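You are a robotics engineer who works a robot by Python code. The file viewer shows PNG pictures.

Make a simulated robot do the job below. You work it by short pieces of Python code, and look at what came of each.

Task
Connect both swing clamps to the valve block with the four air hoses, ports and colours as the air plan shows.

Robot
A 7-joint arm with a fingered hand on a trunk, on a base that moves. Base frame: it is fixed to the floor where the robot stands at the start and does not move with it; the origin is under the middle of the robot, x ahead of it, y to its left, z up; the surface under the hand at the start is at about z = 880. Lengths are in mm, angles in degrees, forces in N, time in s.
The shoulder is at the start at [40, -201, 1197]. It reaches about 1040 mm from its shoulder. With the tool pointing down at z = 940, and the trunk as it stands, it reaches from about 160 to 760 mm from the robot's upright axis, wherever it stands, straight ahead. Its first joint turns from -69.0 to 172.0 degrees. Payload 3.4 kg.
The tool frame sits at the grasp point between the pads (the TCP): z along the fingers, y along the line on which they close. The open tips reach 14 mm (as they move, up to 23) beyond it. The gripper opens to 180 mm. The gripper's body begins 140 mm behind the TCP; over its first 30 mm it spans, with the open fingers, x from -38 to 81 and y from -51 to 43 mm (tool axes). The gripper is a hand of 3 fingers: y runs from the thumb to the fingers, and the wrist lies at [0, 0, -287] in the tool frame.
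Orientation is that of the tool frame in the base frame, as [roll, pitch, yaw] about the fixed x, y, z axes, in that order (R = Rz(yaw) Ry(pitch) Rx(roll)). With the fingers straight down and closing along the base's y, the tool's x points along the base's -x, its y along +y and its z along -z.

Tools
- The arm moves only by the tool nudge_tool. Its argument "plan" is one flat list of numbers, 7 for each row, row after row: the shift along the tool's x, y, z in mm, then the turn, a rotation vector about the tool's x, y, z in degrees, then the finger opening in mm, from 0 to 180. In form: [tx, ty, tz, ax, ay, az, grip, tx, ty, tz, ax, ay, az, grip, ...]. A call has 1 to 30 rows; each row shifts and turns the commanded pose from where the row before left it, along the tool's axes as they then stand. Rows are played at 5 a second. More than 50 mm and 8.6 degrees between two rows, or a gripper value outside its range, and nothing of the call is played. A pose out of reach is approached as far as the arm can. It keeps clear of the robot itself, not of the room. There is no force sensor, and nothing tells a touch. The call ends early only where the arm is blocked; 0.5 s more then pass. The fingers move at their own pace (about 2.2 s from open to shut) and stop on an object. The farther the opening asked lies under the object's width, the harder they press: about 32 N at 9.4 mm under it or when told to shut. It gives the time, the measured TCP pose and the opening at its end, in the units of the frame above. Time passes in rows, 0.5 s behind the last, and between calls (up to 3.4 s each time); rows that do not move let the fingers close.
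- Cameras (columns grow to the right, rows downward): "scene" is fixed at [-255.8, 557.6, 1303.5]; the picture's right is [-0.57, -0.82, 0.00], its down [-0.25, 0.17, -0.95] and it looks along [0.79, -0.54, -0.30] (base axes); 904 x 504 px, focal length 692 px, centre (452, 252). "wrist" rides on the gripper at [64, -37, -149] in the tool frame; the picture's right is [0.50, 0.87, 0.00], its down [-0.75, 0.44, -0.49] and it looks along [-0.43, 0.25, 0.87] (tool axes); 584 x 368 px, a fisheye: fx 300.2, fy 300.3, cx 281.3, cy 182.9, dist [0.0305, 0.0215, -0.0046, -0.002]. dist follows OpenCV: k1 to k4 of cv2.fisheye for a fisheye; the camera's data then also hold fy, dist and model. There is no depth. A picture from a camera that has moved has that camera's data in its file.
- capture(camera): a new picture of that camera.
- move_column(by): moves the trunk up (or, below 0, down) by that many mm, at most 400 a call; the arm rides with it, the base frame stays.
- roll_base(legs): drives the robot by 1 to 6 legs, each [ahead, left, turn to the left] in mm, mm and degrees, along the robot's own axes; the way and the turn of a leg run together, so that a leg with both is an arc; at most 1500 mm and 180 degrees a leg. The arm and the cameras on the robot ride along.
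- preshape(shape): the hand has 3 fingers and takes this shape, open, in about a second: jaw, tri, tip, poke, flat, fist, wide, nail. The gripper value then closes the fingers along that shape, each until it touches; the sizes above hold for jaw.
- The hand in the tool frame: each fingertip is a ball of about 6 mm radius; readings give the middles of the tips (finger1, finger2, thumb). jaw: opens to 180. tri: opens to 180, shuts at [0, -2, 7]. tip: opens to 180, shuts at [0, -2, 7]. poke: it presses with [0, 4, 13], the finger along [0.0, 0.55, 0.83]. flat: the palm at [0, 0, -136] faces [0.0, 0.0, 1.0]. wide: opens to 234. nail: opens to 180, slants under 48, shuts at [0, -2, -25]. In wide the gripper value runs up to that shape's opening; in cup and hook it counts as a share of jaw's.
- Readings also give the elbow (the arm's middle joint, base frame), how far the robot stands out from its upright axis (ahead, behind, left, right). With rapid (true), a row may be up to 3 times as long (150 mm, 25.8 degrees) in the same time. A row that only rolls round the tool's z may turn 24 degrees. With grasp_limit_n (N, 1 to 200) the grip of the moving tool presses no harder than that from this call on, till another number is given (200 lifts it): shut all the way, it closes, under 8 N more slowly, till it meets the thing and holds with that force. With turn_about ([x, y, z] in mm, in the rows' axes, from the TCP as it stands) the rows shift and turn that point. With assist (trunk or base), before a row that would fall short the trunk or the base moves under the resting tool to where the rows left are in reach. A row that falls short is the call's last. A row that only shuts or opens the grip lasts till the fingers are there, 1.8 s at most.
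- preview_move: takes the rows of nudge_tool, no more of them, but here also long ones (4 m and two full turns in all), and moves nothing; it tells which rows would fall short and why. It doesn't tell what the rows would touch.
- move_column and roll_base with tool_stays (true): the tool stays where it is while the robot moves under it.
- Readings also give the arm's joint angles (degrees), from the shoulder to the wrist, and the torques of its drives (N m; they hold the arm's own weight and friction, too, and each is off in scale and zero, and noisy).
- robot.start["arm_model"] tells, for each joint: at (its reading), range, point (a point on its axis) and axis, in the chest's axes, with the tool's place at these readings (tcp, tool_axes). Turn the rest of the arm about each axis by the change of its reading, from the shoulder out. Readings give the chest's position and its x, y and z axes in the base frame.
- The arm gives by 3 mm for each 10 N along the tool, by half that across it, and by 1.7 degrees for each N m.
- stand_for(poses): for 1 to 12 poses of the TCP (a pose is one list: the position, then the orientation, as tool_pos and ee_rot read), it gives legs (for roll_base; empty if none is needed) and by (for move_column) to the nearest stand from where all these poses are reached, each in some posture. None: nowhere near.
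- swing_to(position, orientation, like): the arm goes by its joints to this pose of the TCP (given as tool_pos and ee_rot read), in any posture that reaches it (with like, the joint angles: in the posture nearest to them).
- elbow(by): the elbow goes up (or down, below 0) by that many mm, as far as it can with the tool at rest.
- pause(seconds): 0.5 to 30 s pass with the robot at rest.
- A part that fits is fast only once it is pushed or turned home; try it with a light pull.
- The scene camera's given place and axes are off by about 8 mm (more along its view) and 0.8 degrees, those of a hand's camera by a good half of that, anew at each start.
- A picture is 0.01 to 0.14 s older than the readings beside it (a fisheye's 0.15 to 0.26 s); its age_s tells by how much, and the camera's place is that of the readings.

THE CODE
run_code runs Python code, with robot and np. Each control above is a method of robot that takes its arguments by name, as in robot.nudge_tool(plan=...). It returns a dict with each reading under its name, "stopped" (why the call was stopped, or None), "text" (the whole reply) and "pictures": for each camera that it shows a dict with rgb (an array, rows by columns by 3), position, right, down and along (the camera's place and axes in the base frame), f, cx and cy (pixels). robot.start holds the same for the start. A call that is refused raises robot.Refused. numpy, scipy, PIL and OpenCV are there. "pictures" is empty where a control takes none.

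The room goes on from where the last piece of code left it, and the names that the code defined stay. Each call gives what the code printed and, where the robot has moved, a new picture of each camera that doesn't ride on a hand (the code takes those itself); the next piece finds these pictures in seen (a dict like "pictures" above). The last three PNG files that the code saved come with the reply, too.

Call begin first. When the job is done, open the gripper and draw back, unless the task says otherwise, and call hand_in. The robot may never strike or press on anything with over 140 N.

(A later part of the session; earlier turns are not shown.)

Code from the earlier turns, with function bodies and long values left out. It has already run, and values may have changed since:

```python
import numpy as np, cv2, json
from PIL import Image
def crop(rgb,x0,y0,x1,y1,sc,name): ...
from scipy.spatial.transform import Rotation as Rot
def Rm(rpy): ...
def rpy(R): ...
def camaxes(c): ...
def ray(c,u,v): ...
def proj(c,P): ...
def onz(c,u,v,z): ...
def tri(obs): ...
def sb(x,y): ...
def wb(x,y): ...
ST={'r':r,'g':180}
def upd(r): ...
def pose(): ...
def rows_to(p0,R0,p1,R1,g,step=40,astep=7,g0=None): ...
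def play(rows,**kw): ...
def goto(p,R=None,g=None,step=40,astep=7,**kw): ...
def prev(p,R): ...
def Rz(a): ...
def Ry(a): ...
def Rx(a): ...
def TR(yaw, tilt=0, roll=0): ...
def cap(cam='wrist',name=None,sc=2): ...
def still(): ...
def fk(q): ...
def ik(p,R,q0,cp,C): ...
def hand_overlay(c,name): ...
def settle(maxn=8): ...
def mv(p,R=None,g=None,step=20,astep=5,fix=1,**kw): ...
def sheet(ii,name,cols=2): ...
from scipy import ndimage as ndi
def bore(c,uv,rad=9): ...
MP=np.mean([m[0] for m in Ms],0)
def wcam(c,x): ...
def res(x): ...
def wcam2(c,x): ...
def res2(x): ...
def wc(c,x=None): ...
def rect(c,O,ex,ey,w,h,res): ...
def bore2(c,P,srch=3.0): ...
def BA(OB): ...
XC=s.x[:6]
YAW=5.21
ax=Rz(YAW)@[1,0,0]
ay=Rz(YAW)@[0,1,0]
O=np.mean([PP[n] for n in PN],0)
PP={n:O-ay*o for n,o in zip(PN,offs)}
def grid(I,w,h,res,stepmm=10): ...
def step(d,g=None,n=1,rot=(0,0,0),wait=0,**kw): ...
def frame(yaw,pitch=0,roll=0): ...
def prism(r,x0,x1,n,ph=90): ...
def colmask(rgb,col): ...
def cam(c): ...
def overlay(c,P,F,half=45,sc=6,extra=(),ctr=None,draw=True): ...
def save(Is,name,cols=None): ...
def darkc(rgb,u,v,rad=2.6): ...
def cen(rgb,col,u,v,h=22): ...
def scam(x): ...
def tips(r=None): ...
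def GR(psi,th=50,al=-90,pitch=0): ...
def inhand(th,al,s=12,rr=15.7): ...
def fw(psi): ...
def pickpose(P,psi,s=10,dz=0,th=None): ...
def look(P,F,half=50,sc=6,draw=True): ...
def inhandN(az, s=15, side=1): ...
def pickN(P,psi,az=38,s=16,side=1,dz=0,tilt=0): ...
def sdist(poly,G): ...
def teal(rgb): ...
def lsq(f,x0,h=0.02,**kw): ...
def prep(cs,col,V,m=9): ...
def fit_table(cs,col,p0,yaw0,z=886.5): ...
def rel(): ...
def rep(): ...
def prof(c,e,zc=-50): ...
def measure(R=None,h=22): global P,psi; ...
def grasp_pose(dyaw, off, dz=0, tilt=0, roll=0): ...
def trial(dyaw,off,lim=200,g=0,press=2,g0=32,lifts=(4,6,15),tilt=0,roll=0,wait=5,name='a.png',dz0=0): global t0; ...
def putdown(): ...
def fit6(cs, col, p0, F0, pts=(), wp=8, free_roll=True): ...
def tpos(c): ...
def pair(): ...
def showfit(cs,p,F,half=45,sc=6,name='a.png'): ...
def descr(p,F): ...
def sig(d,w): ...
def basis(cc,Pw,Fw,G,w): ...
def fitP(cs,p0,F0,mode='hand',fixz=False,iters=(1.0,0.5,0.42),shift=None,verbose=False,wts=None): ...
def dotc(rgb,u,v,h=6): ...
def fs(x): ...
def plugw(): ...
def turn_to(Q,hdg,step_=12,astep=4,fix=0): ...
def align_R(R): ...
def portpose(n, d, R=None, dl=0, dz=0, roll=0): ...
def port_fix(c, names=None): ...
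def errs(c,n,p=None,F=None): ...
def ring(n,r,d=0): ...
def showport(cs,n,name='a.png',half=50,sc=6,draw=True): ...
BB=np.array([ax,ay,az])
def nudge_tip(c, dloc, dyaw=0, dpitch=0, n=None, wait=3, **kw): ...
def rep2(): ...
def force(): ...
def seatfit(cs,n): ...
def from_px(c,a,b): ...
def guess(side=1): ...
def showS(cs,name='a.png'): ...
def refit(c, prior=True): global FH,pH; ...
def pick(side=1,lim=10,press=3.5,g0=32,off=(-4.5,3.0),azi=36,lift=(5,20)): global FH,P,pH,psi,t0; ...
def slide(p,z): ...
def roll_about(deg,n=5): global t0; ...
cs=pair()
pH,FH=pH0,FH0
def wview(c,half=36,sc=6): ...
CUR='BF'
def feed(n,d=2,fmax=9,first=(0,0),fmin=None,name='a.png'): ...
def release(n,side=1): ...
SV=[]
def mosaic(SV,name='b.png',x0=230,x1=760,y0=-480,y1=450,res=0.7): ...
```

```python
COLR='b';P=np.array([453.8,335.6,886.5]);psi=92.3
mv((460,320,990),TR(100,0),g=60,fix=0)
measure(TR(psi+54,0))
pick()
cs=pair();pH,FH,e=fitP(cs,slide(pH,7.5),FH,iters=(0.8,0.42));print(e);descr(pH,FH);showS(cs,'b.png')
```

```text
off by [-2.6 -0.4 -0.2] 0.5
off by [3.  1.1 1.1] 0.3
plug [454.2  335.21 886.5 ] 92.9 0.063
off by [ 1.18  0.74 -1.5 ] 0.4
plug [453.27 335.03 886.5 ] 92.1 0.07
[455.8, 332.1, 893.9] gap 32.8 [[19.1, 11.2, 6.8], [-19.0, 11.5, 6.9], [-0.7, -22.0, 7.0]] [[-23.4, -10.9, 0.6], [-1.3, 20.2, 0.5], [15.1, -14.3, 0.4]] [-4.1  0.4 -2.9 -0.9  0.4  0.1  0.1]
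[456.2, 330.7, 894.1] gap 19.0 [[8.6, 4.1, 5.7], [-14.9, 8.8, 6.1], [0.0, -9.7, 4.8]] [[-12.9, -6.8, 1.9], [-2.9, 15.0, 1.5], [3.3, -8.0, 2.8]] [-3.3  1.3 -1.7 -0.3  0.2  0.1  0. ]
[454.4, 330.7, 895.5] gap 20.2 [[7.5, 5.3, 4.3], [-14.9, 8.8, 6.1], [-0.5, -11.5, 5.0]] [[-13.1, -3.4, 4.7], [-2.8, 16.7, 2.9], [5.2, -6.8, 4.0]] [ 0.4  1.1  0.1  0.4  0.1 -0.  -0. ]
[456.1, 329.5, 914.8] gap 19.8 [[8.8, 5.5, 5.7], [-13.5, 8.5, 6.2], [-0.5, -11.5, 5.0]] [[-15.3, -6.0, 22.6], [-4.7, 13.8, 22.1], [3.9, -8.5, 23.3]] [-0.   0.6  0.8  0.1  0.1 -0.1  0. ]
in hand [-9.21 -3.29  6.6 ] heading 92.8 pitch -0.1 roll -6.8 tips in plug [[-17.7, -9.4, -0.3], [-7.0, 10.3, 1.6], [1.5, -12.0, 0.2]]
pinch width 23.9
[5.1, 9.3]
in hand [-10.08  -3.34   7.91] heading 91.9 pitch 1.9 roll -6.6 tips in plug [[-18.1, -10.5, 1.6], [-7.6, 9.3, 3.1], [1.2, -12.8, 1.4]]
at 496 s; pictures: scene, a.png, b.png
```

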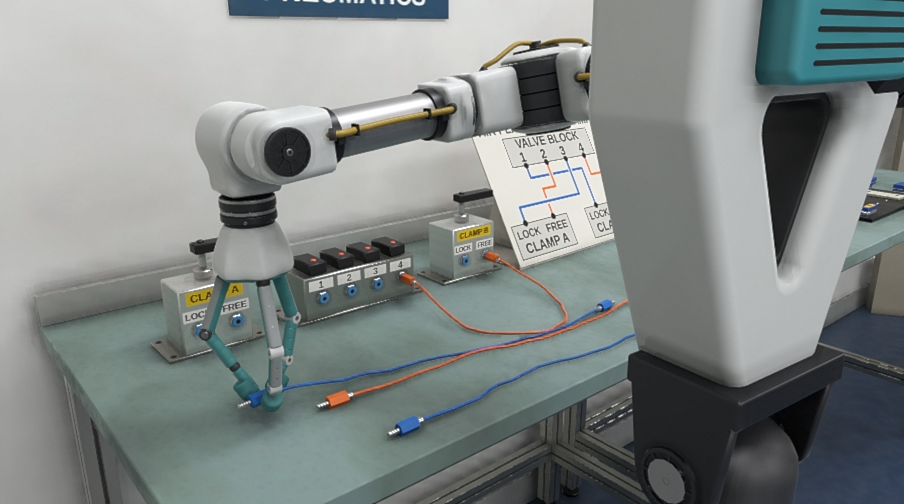

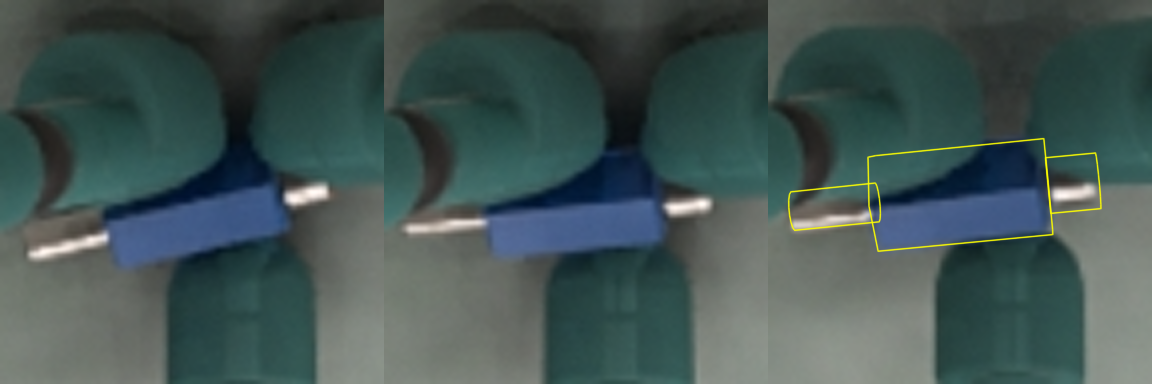

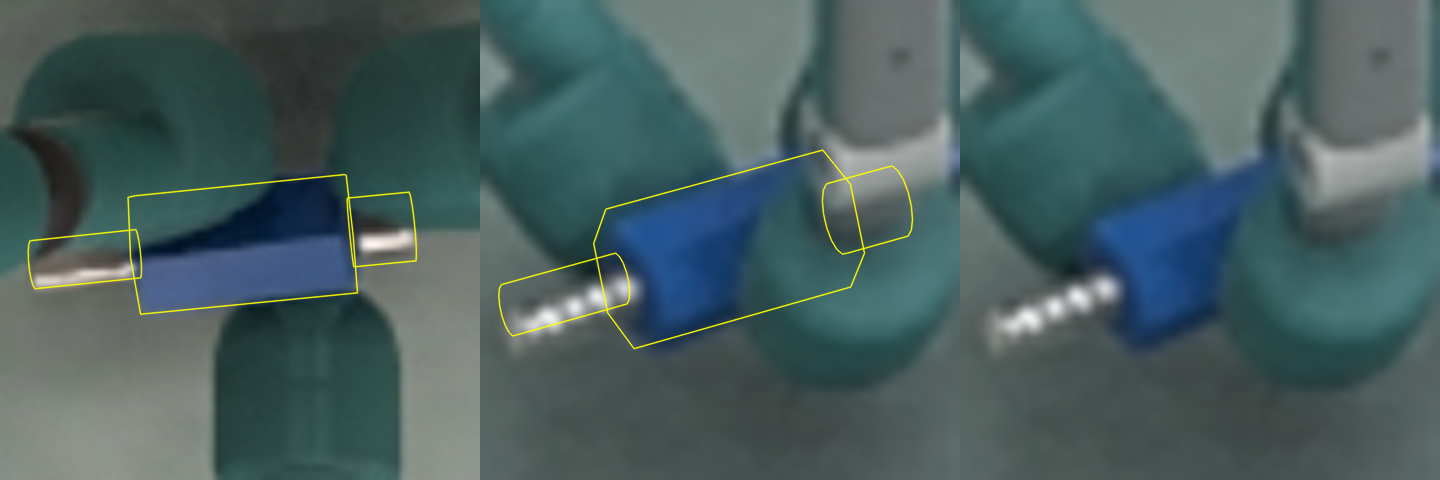

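```python
turn_to((510,260,930),85,step_=12);ca=pair()
turn_to((560,200,925),62,step_=12);cb=pair();rep2()
cs=ca+cb
def bestfit(cs,p,F):
    out=[]
    for dp in (-4,0,4):
        p1,F1,e=fitP(cs,p,F@Ry(dp),iters=(1.0,0.5,0.42));out.append((np.mean(e),p1,F1));W=pose()[1]@F1
        print(dp,e,p1,'pitch %.1f'%np.degrees(np.arcsin(W[2,0])),'tip',p1+26*F1[:,0])
    out.sort(key=lambda a:a[0]);return out[0][1:]
pH,FH=bestfit(cs,pH,FH@Ry(3));descr(pH,FH);showS(cs,'b.png')
```

```text
off by [ 0.59  2.08 -0.01] 0.6
[560.5, 189.2, 933.3] along -104.4 gap 20.2 [[7.9, 3.0, 5.9], [-14.4, 6.6, 6.5], [-0.5, -11.5, 5.0]] [ 2.77  1.63  0.37  0.3  -0.01 -0.09  0.04] 
-4 [5.8, 8.9, 6.1, 9.4] [-9.99 -3.63  8.18] pitch 0.4 tip [-25.19 -24.72   8.01]
0 [5.8, 8.7, 6.1, 9.3] [-9.82 -3.62  7.89] pitch -0.5 tip [-25.18 -24.6    8.12]
4 [5.9, 8.9, 6.3, 9.4] [-10.66  -2.94   7.48] pitch -0.7 tip [-25.68 -24.16   7.81]
in hand [-9.82 -3.62  7.89] heading 62.7 pitch -0.5 roll -5.8 tips in plug [[-15.8, -10.5, 0.8], [-5.5, 9.6, 2.3], [0.8, -12.4, 1.7]]
at 501 s; pictures: scene, b.png
```

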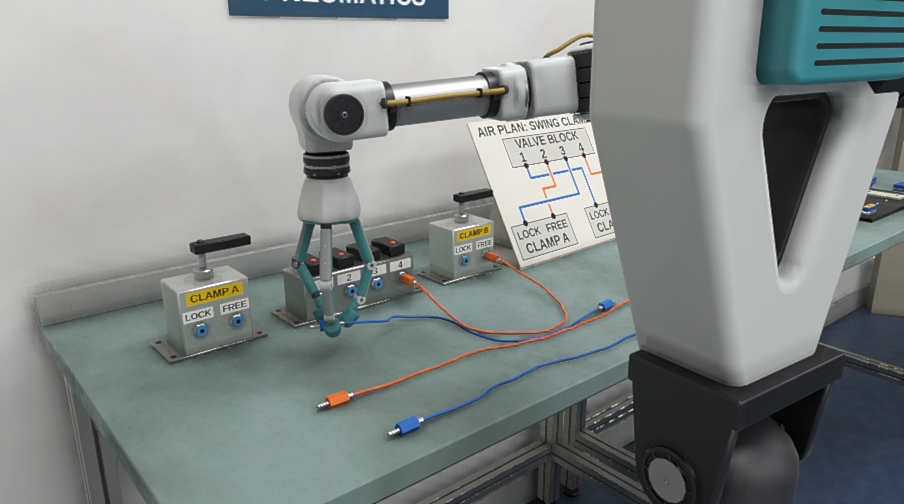

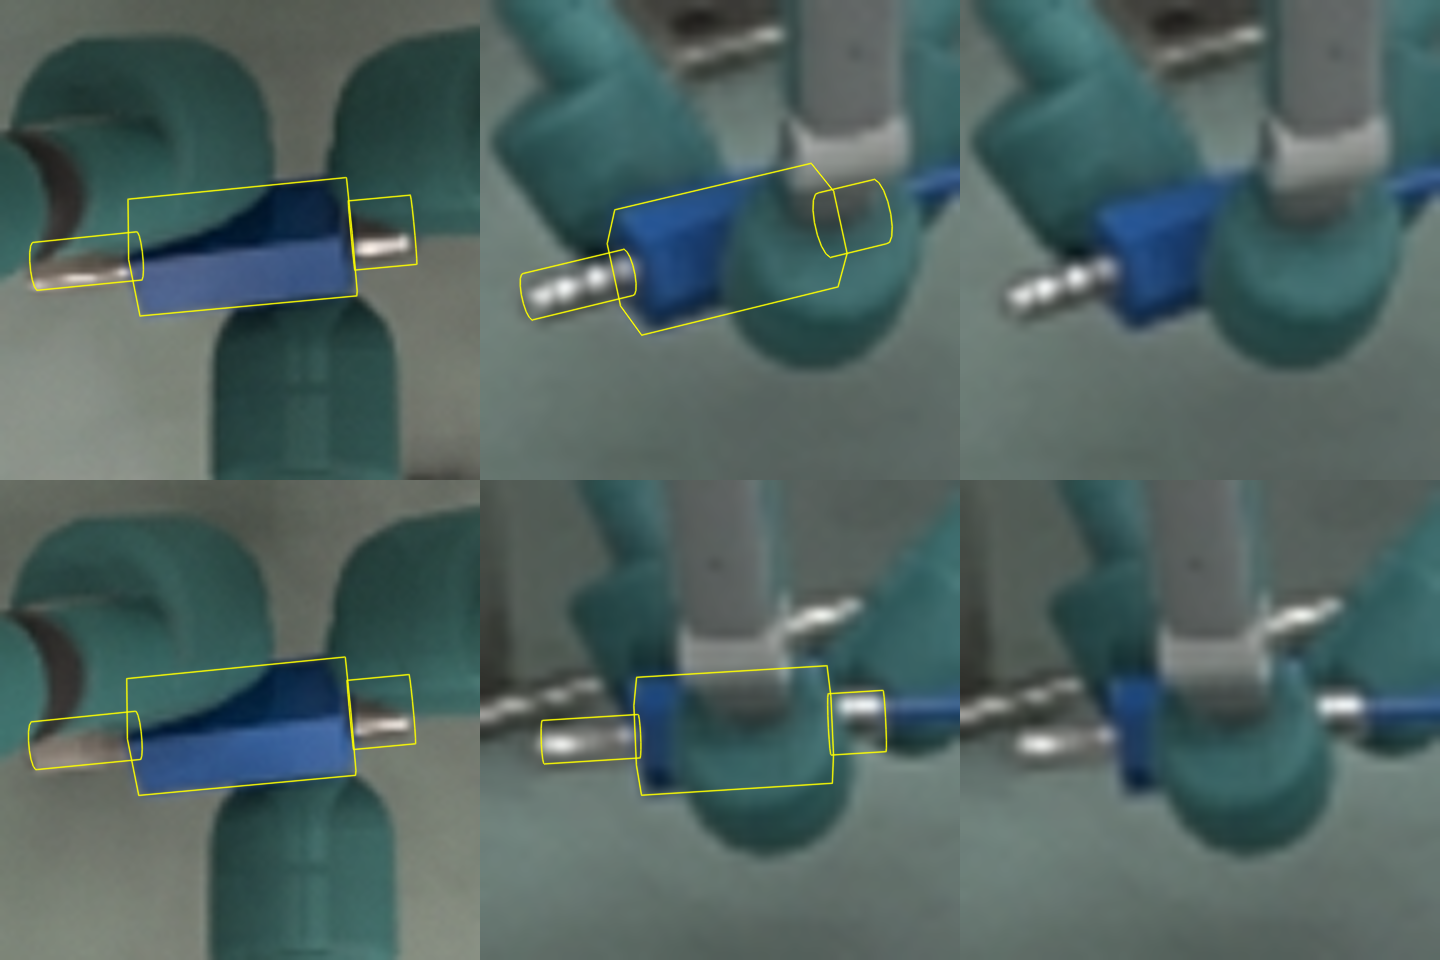

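```python
def manual(cS,dv_tip,dv_tail):
    # shift tip and tail along the wrist rays so that they move down by dv pixels in the scene picture
    global pH,FH
    camp=MP+XC[:3];out=[]
    for xa,dv in ((26,dv_tip),(-20.5,dv_tail)):
        q=pH+xa*FH[:,0];d=(q-camp)/np.linalg.norm(q-camp);f=lambda t:proj(cam(cS),tpos(cS)+cS['tR']@(q+t*d))[1]
        out.append(q+d*dv/(f(1)-f(0)))
    n=out[0]-out[1];n/=np.linalg.norm(n);FH=Rot.from_rotvec(np.cross(FH[:,0],n)).as_matrix()@FH;pH=out[0]-26*n
manual(cb[1],0.5,-1.0);descr(pH,FH);showS(cs,'b.png')
CUR='1'
def approach(n,d=-12,roll=0):
    global cs
    p,R=portpose(n,-35,roll=roll);mv(p,R,step=10,astep=4,fix=0)
    p,R=portpose(n,d);mv(p,R,step=8,astep=4,fix=0);rep2()
    cs=pair();errs(cs[0],n);refit(cs[0]);e=errs(cs[0],n);showport(cs,n);return e
approach('1');
```

```text
in hand [-9.76 -3.89  7.47] heading 63.8 pitch -2.8 roll -5.8 tips in plug [[-16.2, -9.9, -0.2], [-5.6, 9.9, 1.7], [0.3, -12.2, 1.3]]
off by [ 0.19 -0.57  1.49] 0.1
off by [-0.81 -1.35  0.5 ] 0.1
[620.9, 144.7, 927.3] along -48.3 gap 20.2 [[7.9, 3.0, 5.9], [-14.4, 6.6, 6.5], [-0.5, -11.5, 5.0]] [ 2.7   1.74  0.43  0.28  0.   -0.09 -0.01] 
tip rel port (depth,left,up) [-12.72  -0.99   0.44] yaw 0.0 pitch 0.1
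refit shift [-0.3 -0.2 -0. ] free fit tip [-0.5 -1.1  1.3] [5.1]
tip rel port (depth,left,up) [-13.03  -1.24   0.44] yaw 1.1 pitch 0.1
at 508 s; pictures: scene, b.png, a.png
```

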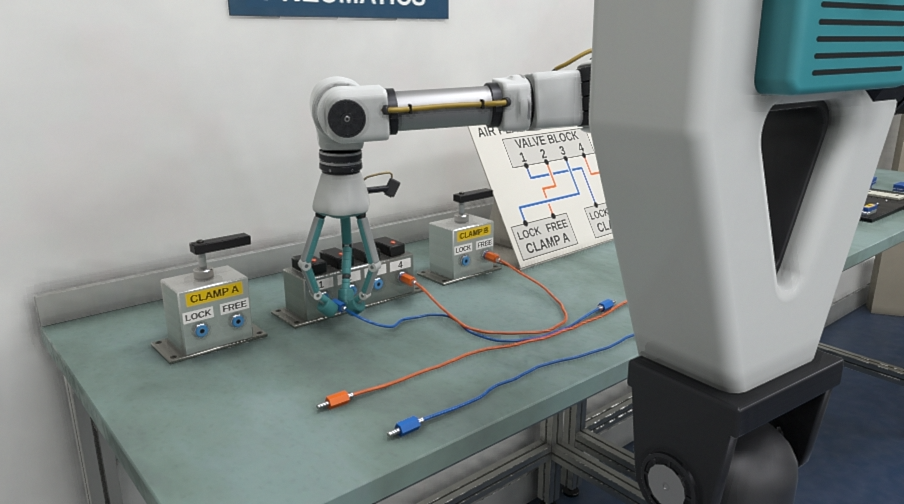

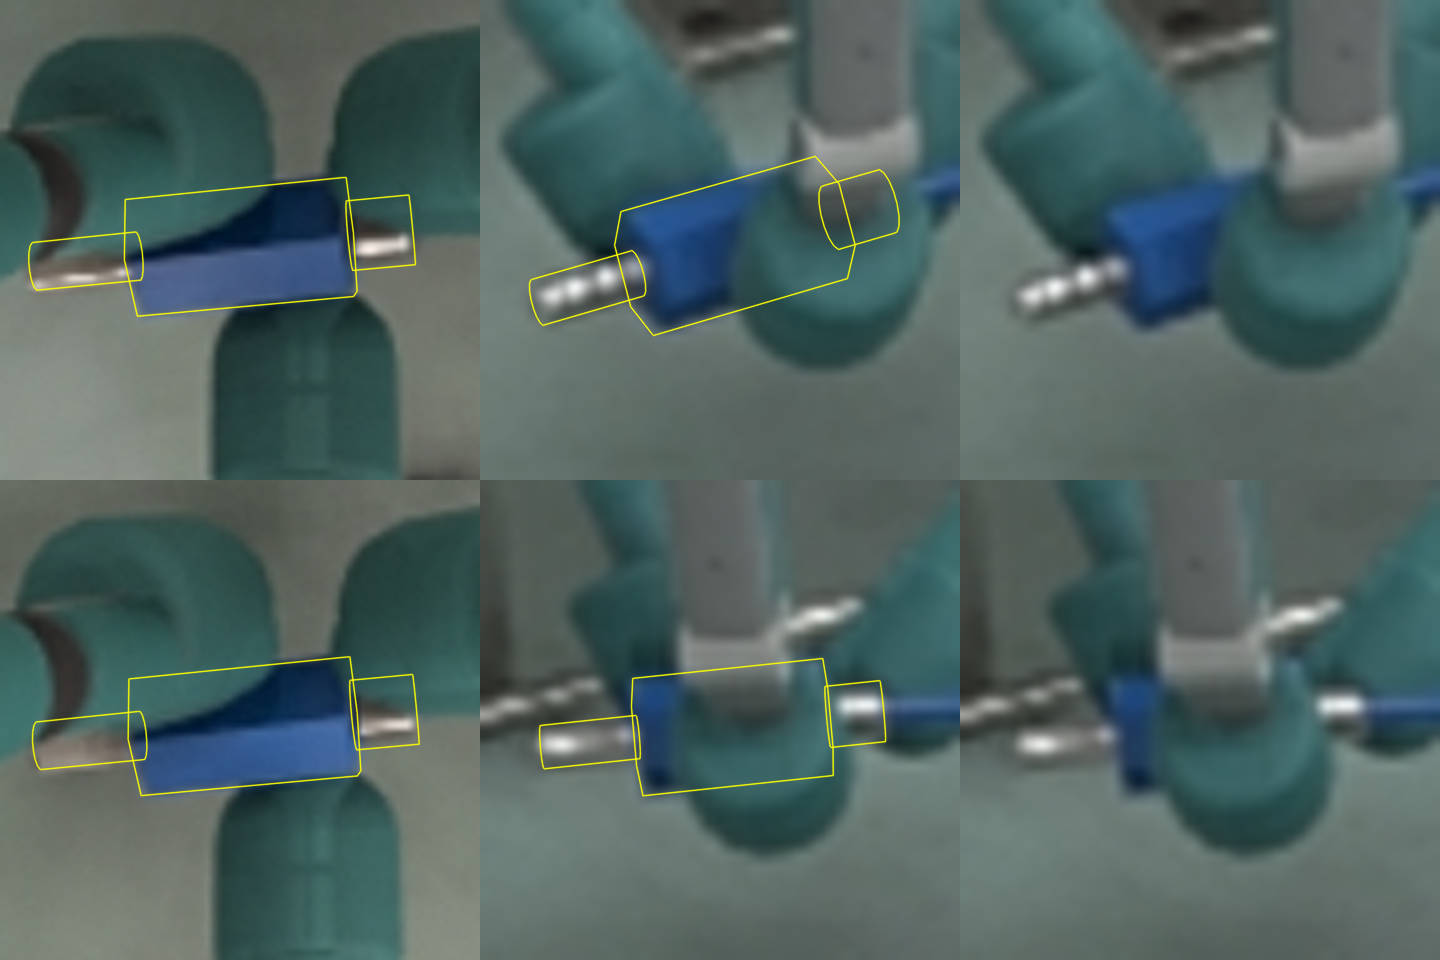

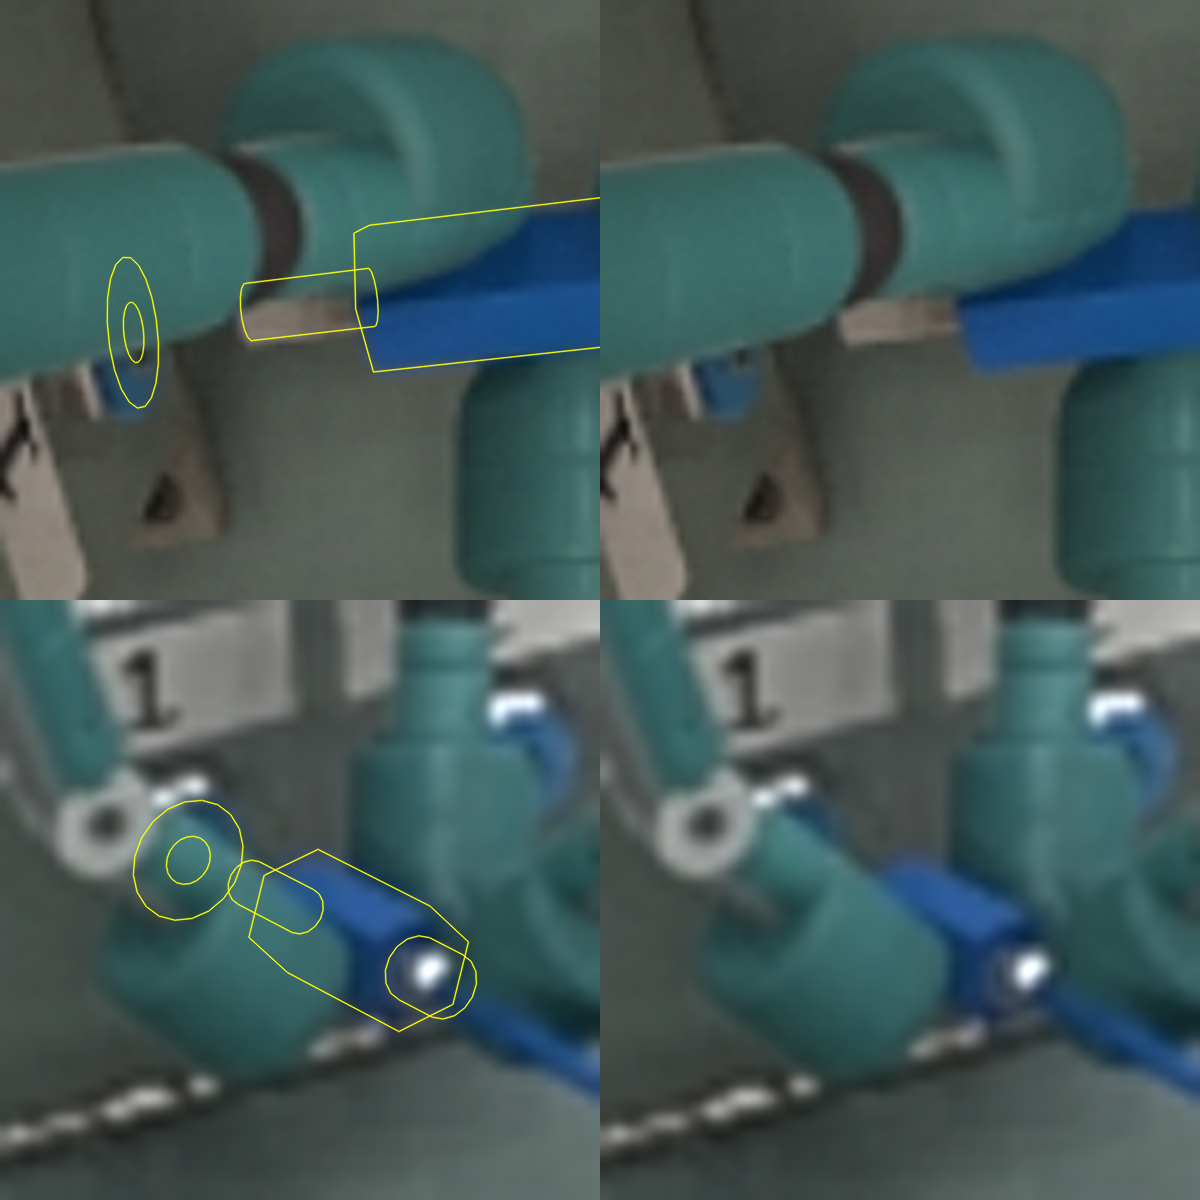

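```python
nudge_tip(cs[0],(9.5,1.6,0.5),-0.5,wait=4);t0=np.array(ST['r']['joint torques']);rep2()
feed(7,fmax=7)
```

```text
[630.0, 148.9, 925.8] along -38.9 gap 20.2 [[7.9, 3.0, 5.9], [-14.4, 6.6, 6.5], [-0.5, -11.5, 5.0]] [0. 0. 0. 0. 0. 0. 0.] 
along -36.8 F [0.1 0.2 0.9] gap 20.2 [[7.9, 3.0, 5.9], [-14.4, 6.6, 6.5], [-0.5, -11.5, 5.0]] 
along -34.7 F [1.  0.7 0.7] gap 20.2 [[7.9, 3.0, 5.9], [-14.4, 6.6, 6.5], [-0.5, -11.5, 5.0]] 
along -33.4 F [1.7 1.4 0.2] gap 18.8 [[7.8, 4.9, 6.2], [-14.1, 7.4, 5.6], [0.5, -11.5, 5.7]] 
along -30.3 F [3.5 1.8 0. ] gap 17.6 [[7.6, 6.1, 6.2], [-14.1, 7.4, 5.6], [0.6, -10.7, 5.7]] 
along -30.4 F [4.4 2.  0.3] gap 17.8 [[7.6, 6.1, 6.2], [-14.1, 7.4, 5.6], [0.6, -10.7, 5.7]] 
along -27.3 F [ 5.   2.  -0.8] gap 17.8 [[7.6, 6.1, 6.2], [-13.7, 9.4, 5.5], [0.6, -10.7, 5.7]] 
along -26.0 F [ 6.7  3.9 -0.1] gap 18.6 [[8.5, 7.6, 6.5], [-12.9, 8.5, 6.2], [0.3, -9.6, 5.2]]
at 515 s; pictures: scene, a.png
```

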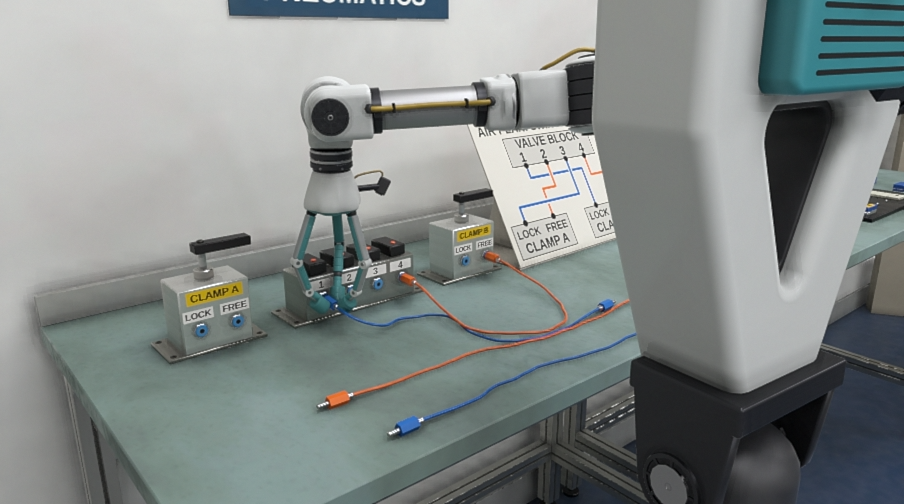

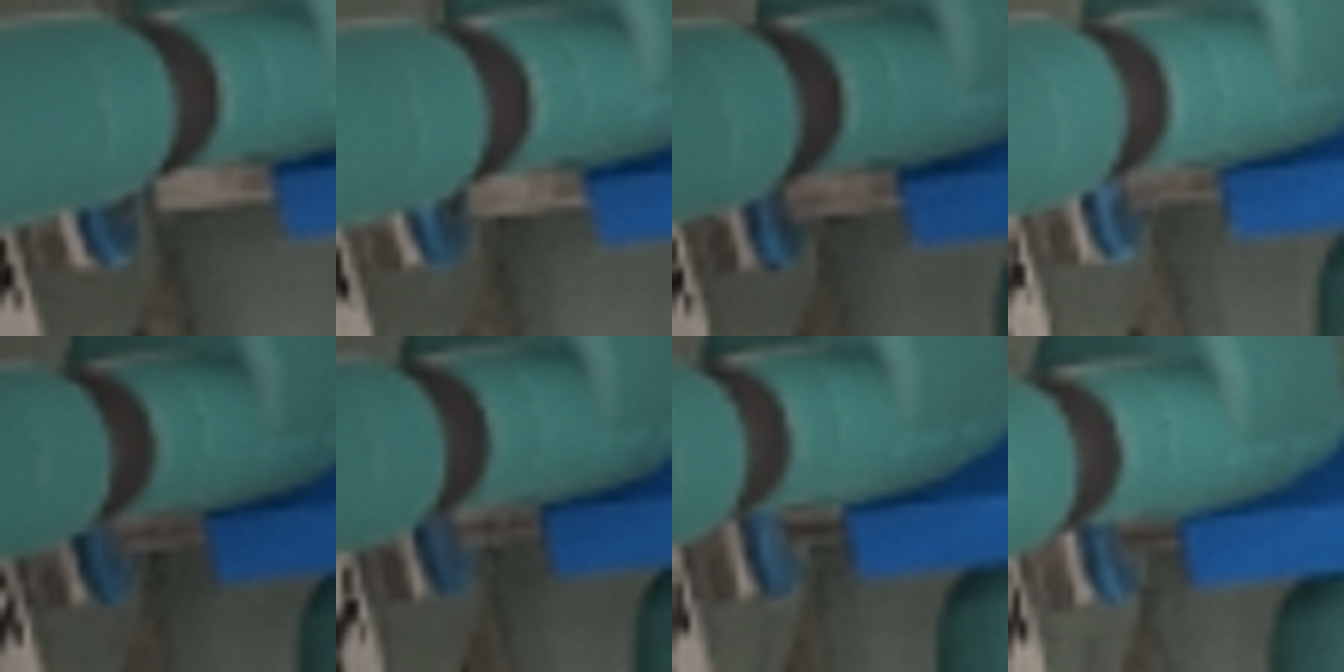

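```python
def tilt_back(deg,n=4):
    global t0,pH,FH
    Fb=force();p,R=pose();T=np.array(ST['r']['fingertips']);piv=T.mean(0)
    row=[0,0,0]+list(R.T@(-ay)*deg/n)+[ST['g']]
    q0=np.array(ST['r']['joint angles'])
    play([row]*n+[[0]*6+[ST['g']]]*3,turn_about=[float(x) for x in piv]);print('F before',Fb,'after',force(),'tool z',BB@pose()[1][:,2])
nudge_tip(cs[0],(-2,-1.5,0),wait=2);print(force())
tilt_back(12);rep2();cs=pair()
save([wview(cs[0],45,6),overlay(cs[1],PP[CUR],np.eye(3),half=45,sc=6,draw=False)],'a.png')
```

```text
[5.1 2.2 0.2]
F before [5.1 2.2 0.2] after [ 3.3  0.5 -0.7] tool z [ 0.26  0.   -0.97]
[641.2, 149.7, 928.3] along -27.6 gap 17.9 [[9.0, 5.1, 5.5], [-12.8, 8.0, 5.3], [0.3, -9.6, 5.2]] [ 0.21  0.9   1.12 -0.92 -0.65  0.44  0.04]
at 518 s; pictures: scene, a.png
```

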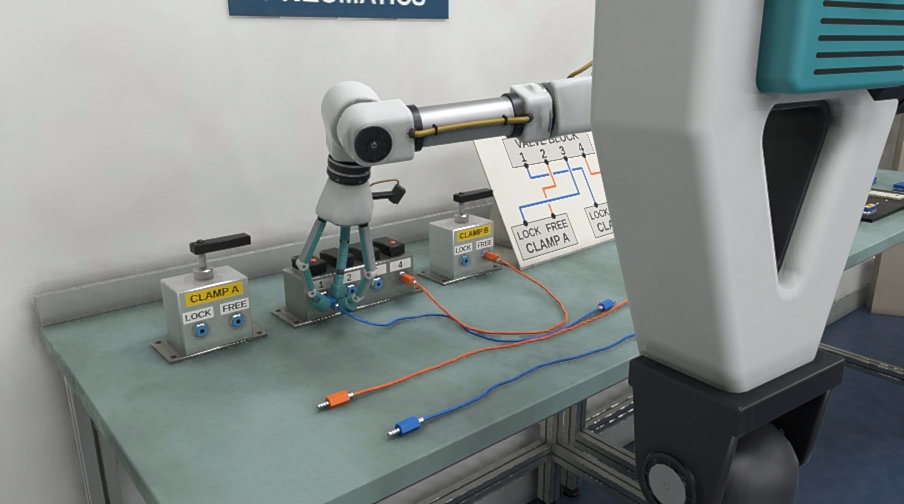

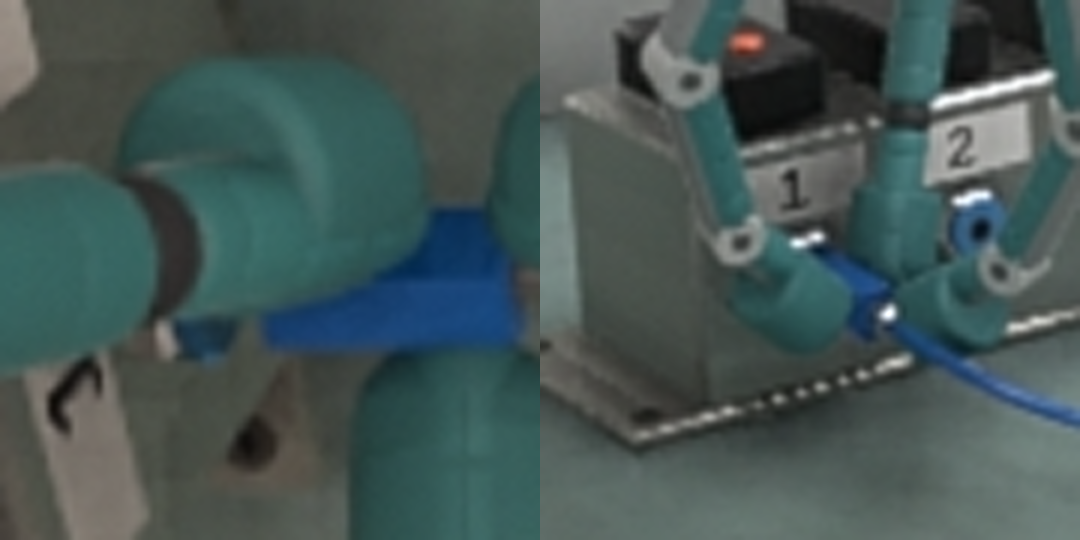

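```python
step((0,0,0),g=0,wait=2,grasp_limit_n=14)
feed(11,d=2,fmax=21)
```

```text
along -27.1 F [ 8.4  1.1 -1.9] gap 17.7 [[7.7, 6.2, 6.1], [-12.0, 9.0, 5.4], [0.4, -7.9, 5.2]] 
along -27.5 F [ 8.9  1.  -3.5] gap 15.6 [[10.4, 6.0, 7.6], [-12.5, 9.6, 6.3], [0.4, -7.9, 5.2]] 
along -25.9 F [11.9  2.2 -3.1] gap 16.6 [[9.8, 6.6, 5.1], [-11.3, 10.2, 5.8], [0.4, -7.9, 5.2]] 
along -25.4 F [14.4  2.2 -2.3] gap 17.6 [[9.8, 6.6, 5.1], [-11.3, 10.2, 5.8], [1.0, -6.9, 4.1]] 
along -24.9 F [18.   4.5 -2.8] gap 17.6 [[9.2, 6.5, 5.4], [-11.3, 10.2, 5.8], [1.0, -6.9, 4.1]] 
along -24.4 F [21.3  6.1 -4. ] gap 17.8 [[9.2, 6.5, 5.4], [-11.3, 10.8, 5.9], [1.0, -6.9, 4.1]]
at 524 s; pictures: scene, a.png
```

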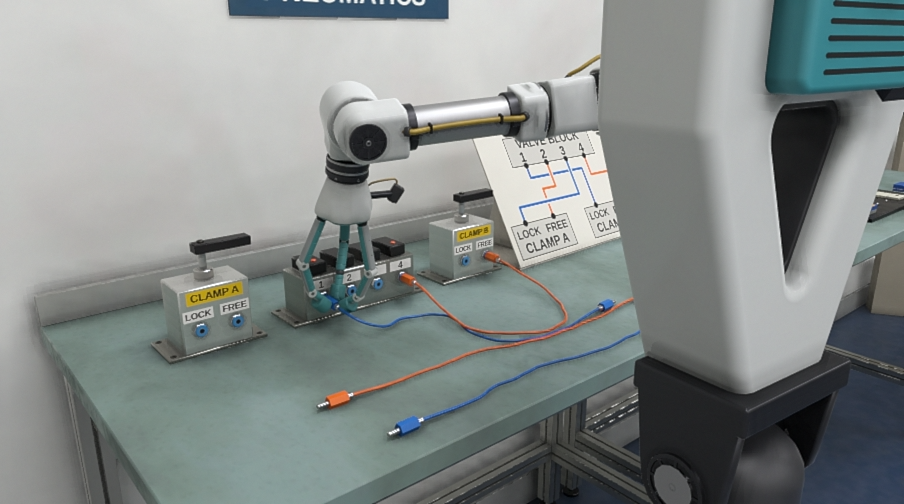

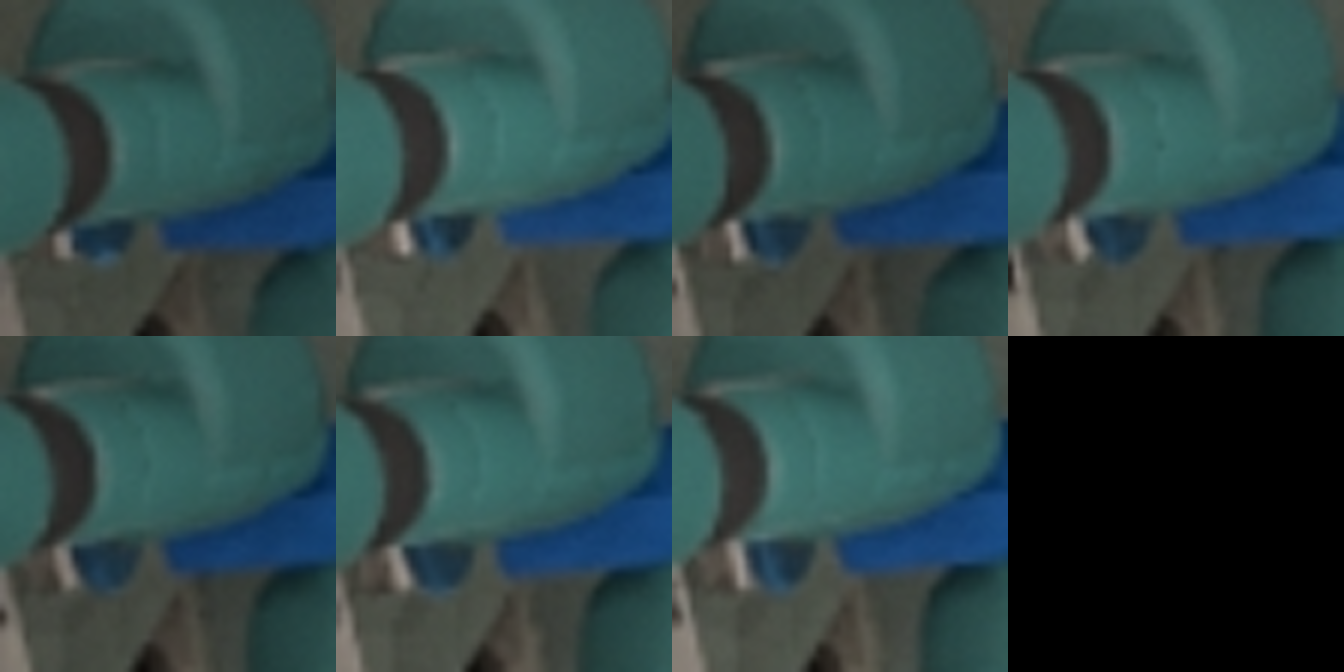

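```python
def adj(moves,name='a.png'):
    A=[]
    for m in moves:
        nudge_tip(cs[0],m,wait=2);F_=force();r=ST['r']
        print(m,'along %.1f'%(ax@(np.array(r['tool_pos'])-O)),'F',F_,'gap',r['finger_gap'],r['fingertips'],r['stopped'] or '');A.append(wview(cap(),28,6))
    save(A,name,4)
adj([(0,-1.5,1),(0,-1.5,1),(0,0,1),(0,0,1)])
```

```text
(0, -1.5, 1) along -24.1 F [22.   4.7 -3.4] gap 17.7 [[9.2, 6.5, 5.4], [-11.3, 10.8, 5.9], [-0.3, -6.6, 3.3]] 
(0, -1.5, 1) along -24.0 F [19.5  1.8 -1.3] gap 17.7 [[9.7, 8.7, 5.7], [-11.3, 10.8, 5.9], [-0.3, -6.6, 3.3]] 
(0, 0, 1) along -23.8 F [19.9  1.7 -0.9] gap 17.7 [[9.7, 8.7, 5.7], [-11.3, 10.8, 5.9], [-0.3, -6.6, 3.3]] 
(0, 0, 1) along -22.9 F [19.1  1.7  1. ] gap 17.7 [[9.7, 8.7, 5.7], [-11.3, 10.8, 5.9], [-0.3, -6.6, 3.3]]
at 527 s; pictures: scene, a.png
```

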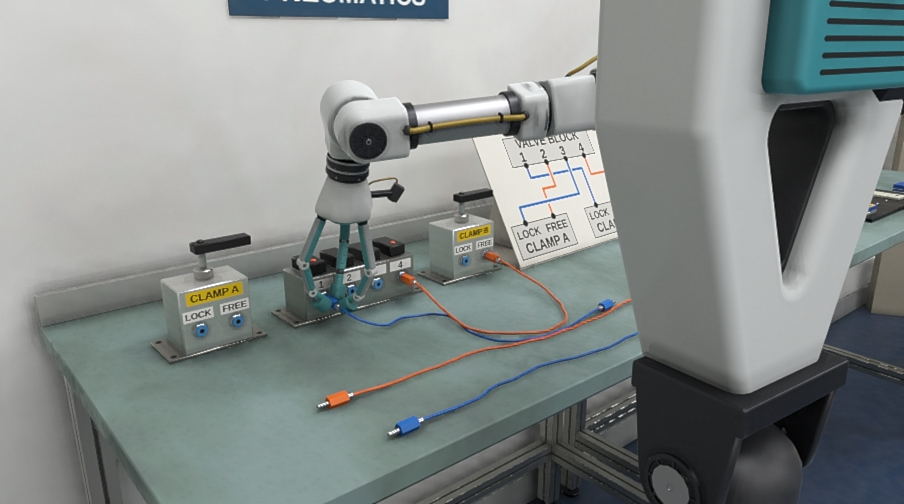

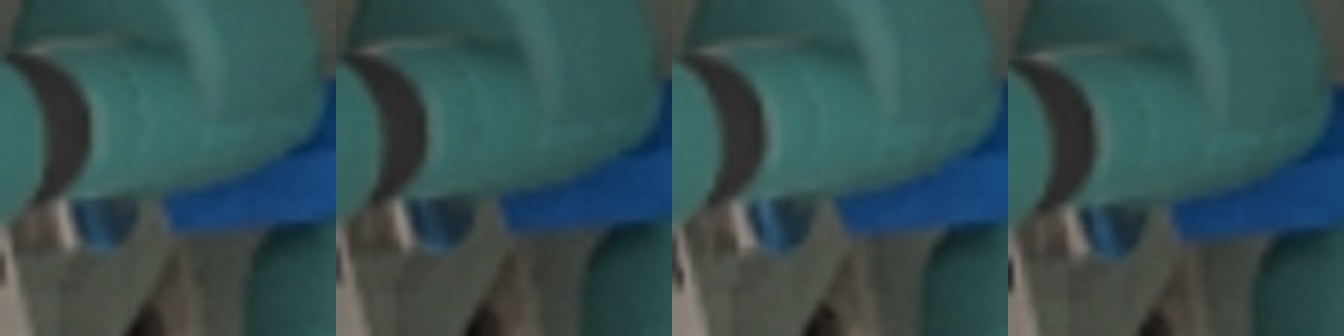

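```python
def showaxis(n,d,name='a.png'):
    c,cS=pair();p=PP[n]+ax*(d-26);F=frame(YAW,0,0)
    save([overlay(c,p,F,half=50,sc=6,extra=[ring(n,8)],draw=dr) for dr in (True,False)]+[overlay(cS,p,F,half=25,sc=12,draw=dr) for dr in (True,False)],name,2)
showaxis('1',6.5)
```

```text
at 527 s; pictures: a.png
```

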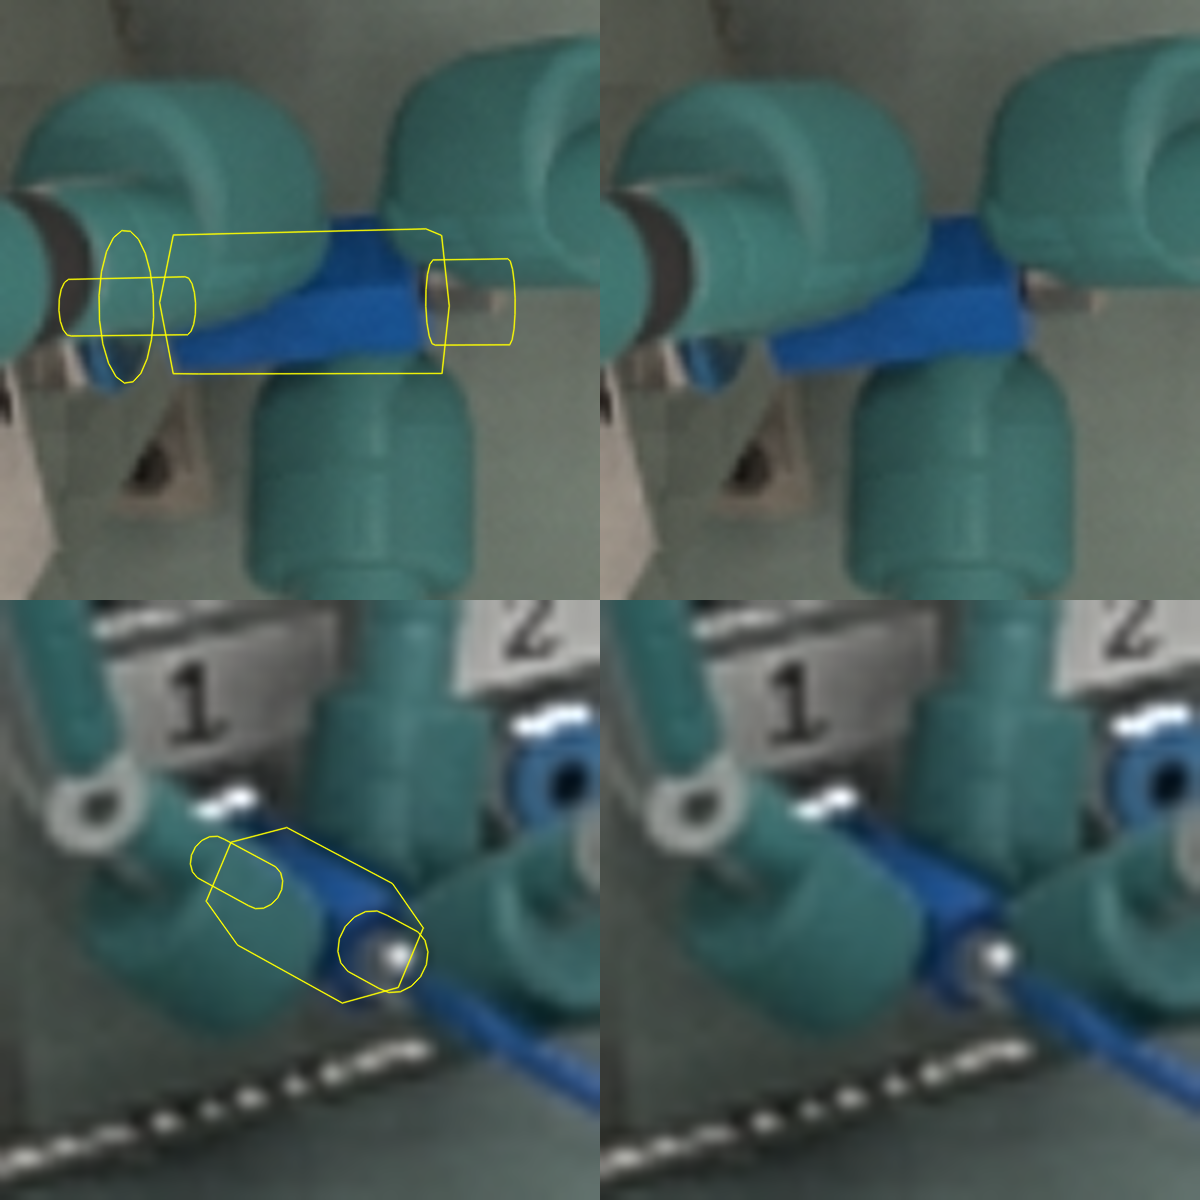

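```python
adj([(0,0.5,1.5),(0,0.5,1.5),(0,0,1.2)],'b.png');showaxis('1',8)
```

```text
(0, 0.5, 1.5) along -22.9 F [16.4  1.5  3.4] gap 17.5 [[10.0, 6.4, 6.3], [-10.8, 10.5, 5.9], [-0.3, -6.6, 3.3]] 
(0, 0.5, 1.5) along -23.0 F [14.6  1.4  0.3] gap 16.7 [[10.8, 7.7, 7.0], [-9.1, 11.8, 5.9], [0.7, -4.3, 2.6]] 
(0, 0, 1.2) along -21.4 F [14.2  0.7  0.9] gap 16.5 [[10.8, 7.7, 7.0], [-9.1, 11.8, 5.9], [-0.1, -4.4, 2.7]]
at 529 s; pictures: scene, b.png, a.png
```

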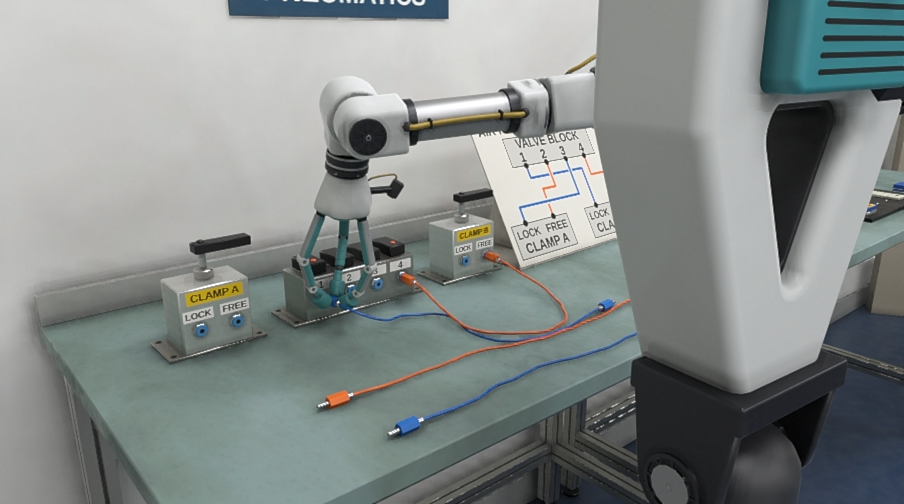

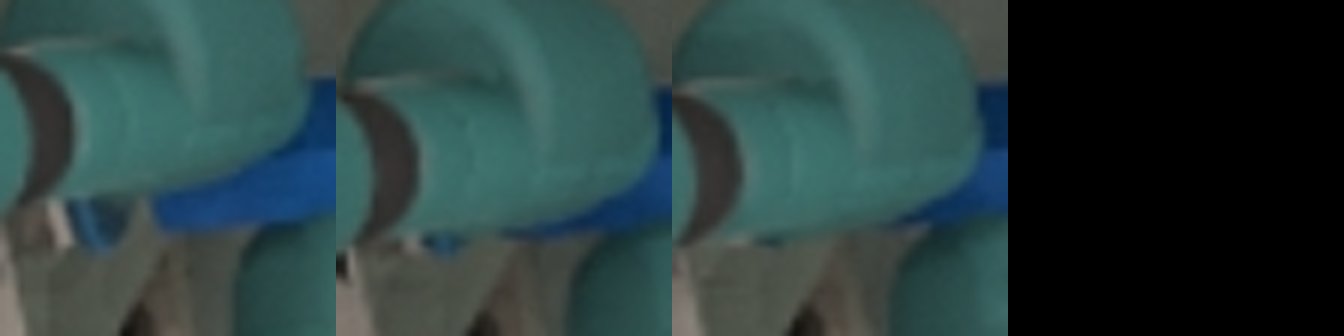

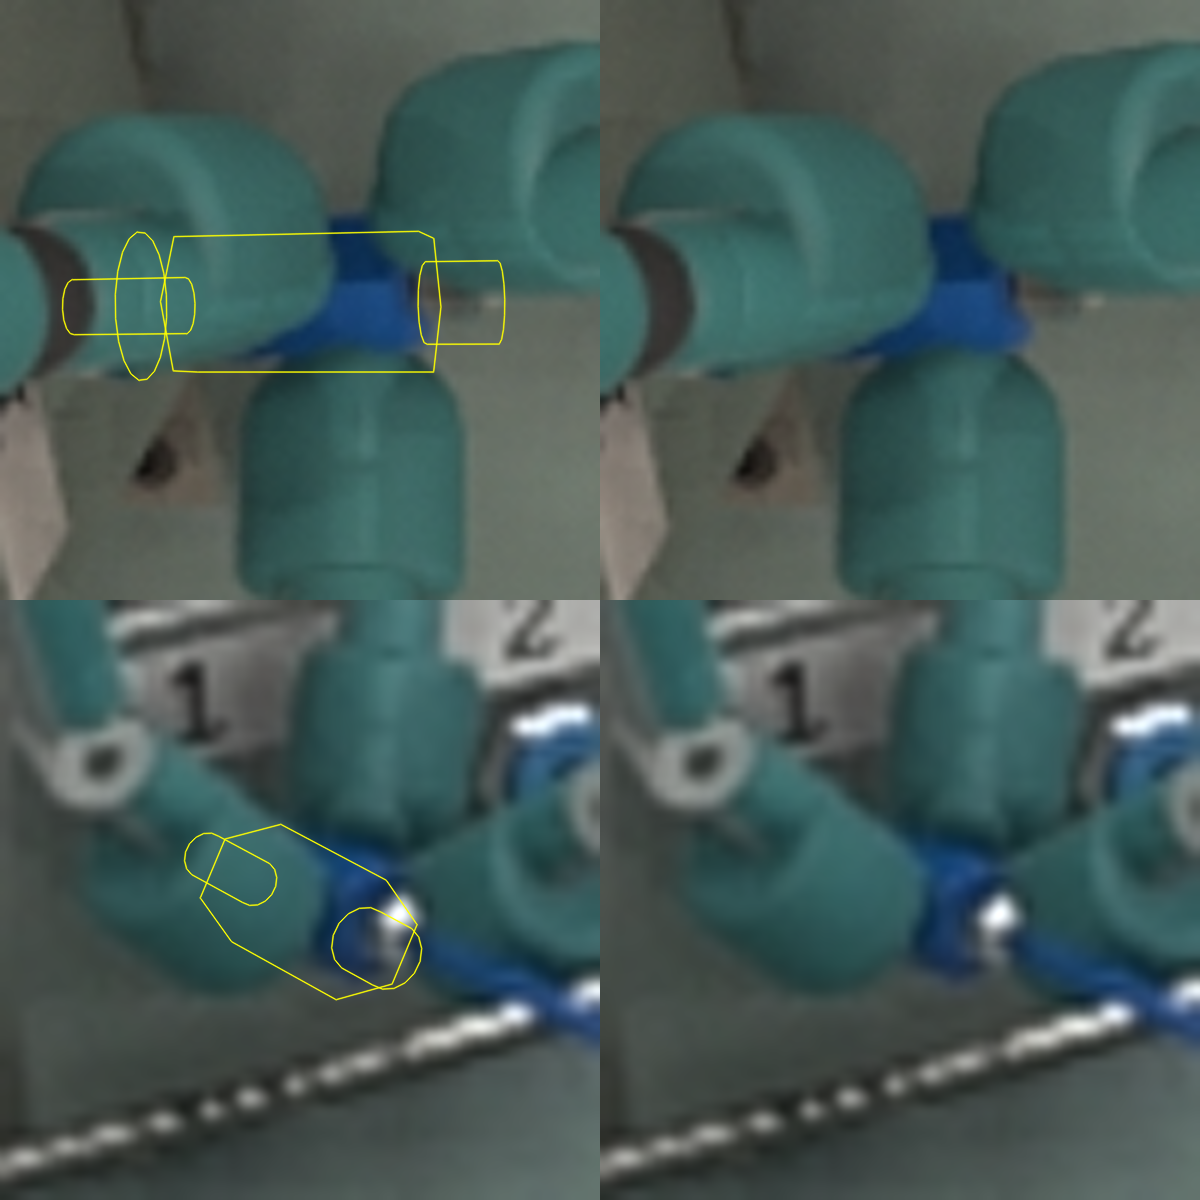

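```python
step((0,0,0),g=0,wait=1,grasp_limit_n=8)
adj([(-4,0.5,-1.5),(-4,0.5,-1.5),(-3,0,-1),(-2,0,0)],'b.png');showaxis('1',6.5)
```

```text
(-4, 0.5, -1.5) along -22.0 F [ 6.1 -1.  -1. ] gap 14.9 [[13.1, 7.6, 8.3], [-10.2, 7.8, 7.0], [0.1, -7.8, 5.0]] 
(-4, 0.5, -1.5) along -26.1 F [ 3.1 -0.9 -0. ] gap 14.4 [[12.0, 5.8, 8.1], [-10.7, 6.5, 5.7], [0.1, -7.8, 5.0]] 
(-3, 0, -1) along -27.2 F [ 1.5 -1.8 -1.4] gap 14.4 [[8.5, 5.0, 7.0], [-13.0, 6.0, 5.9], [0.1, -7.8, 5.0]] 
(-2, 0, 0) along -28.5 F [ 0.4 -1.8 -0.7] gap 14.1 [[7.6, 4.1, 5.8], [-13.0, 4.3, 7.0], [0.1, -7.8, 5.0]]
at 534 s; pictures: scene, b.png, a.png
```

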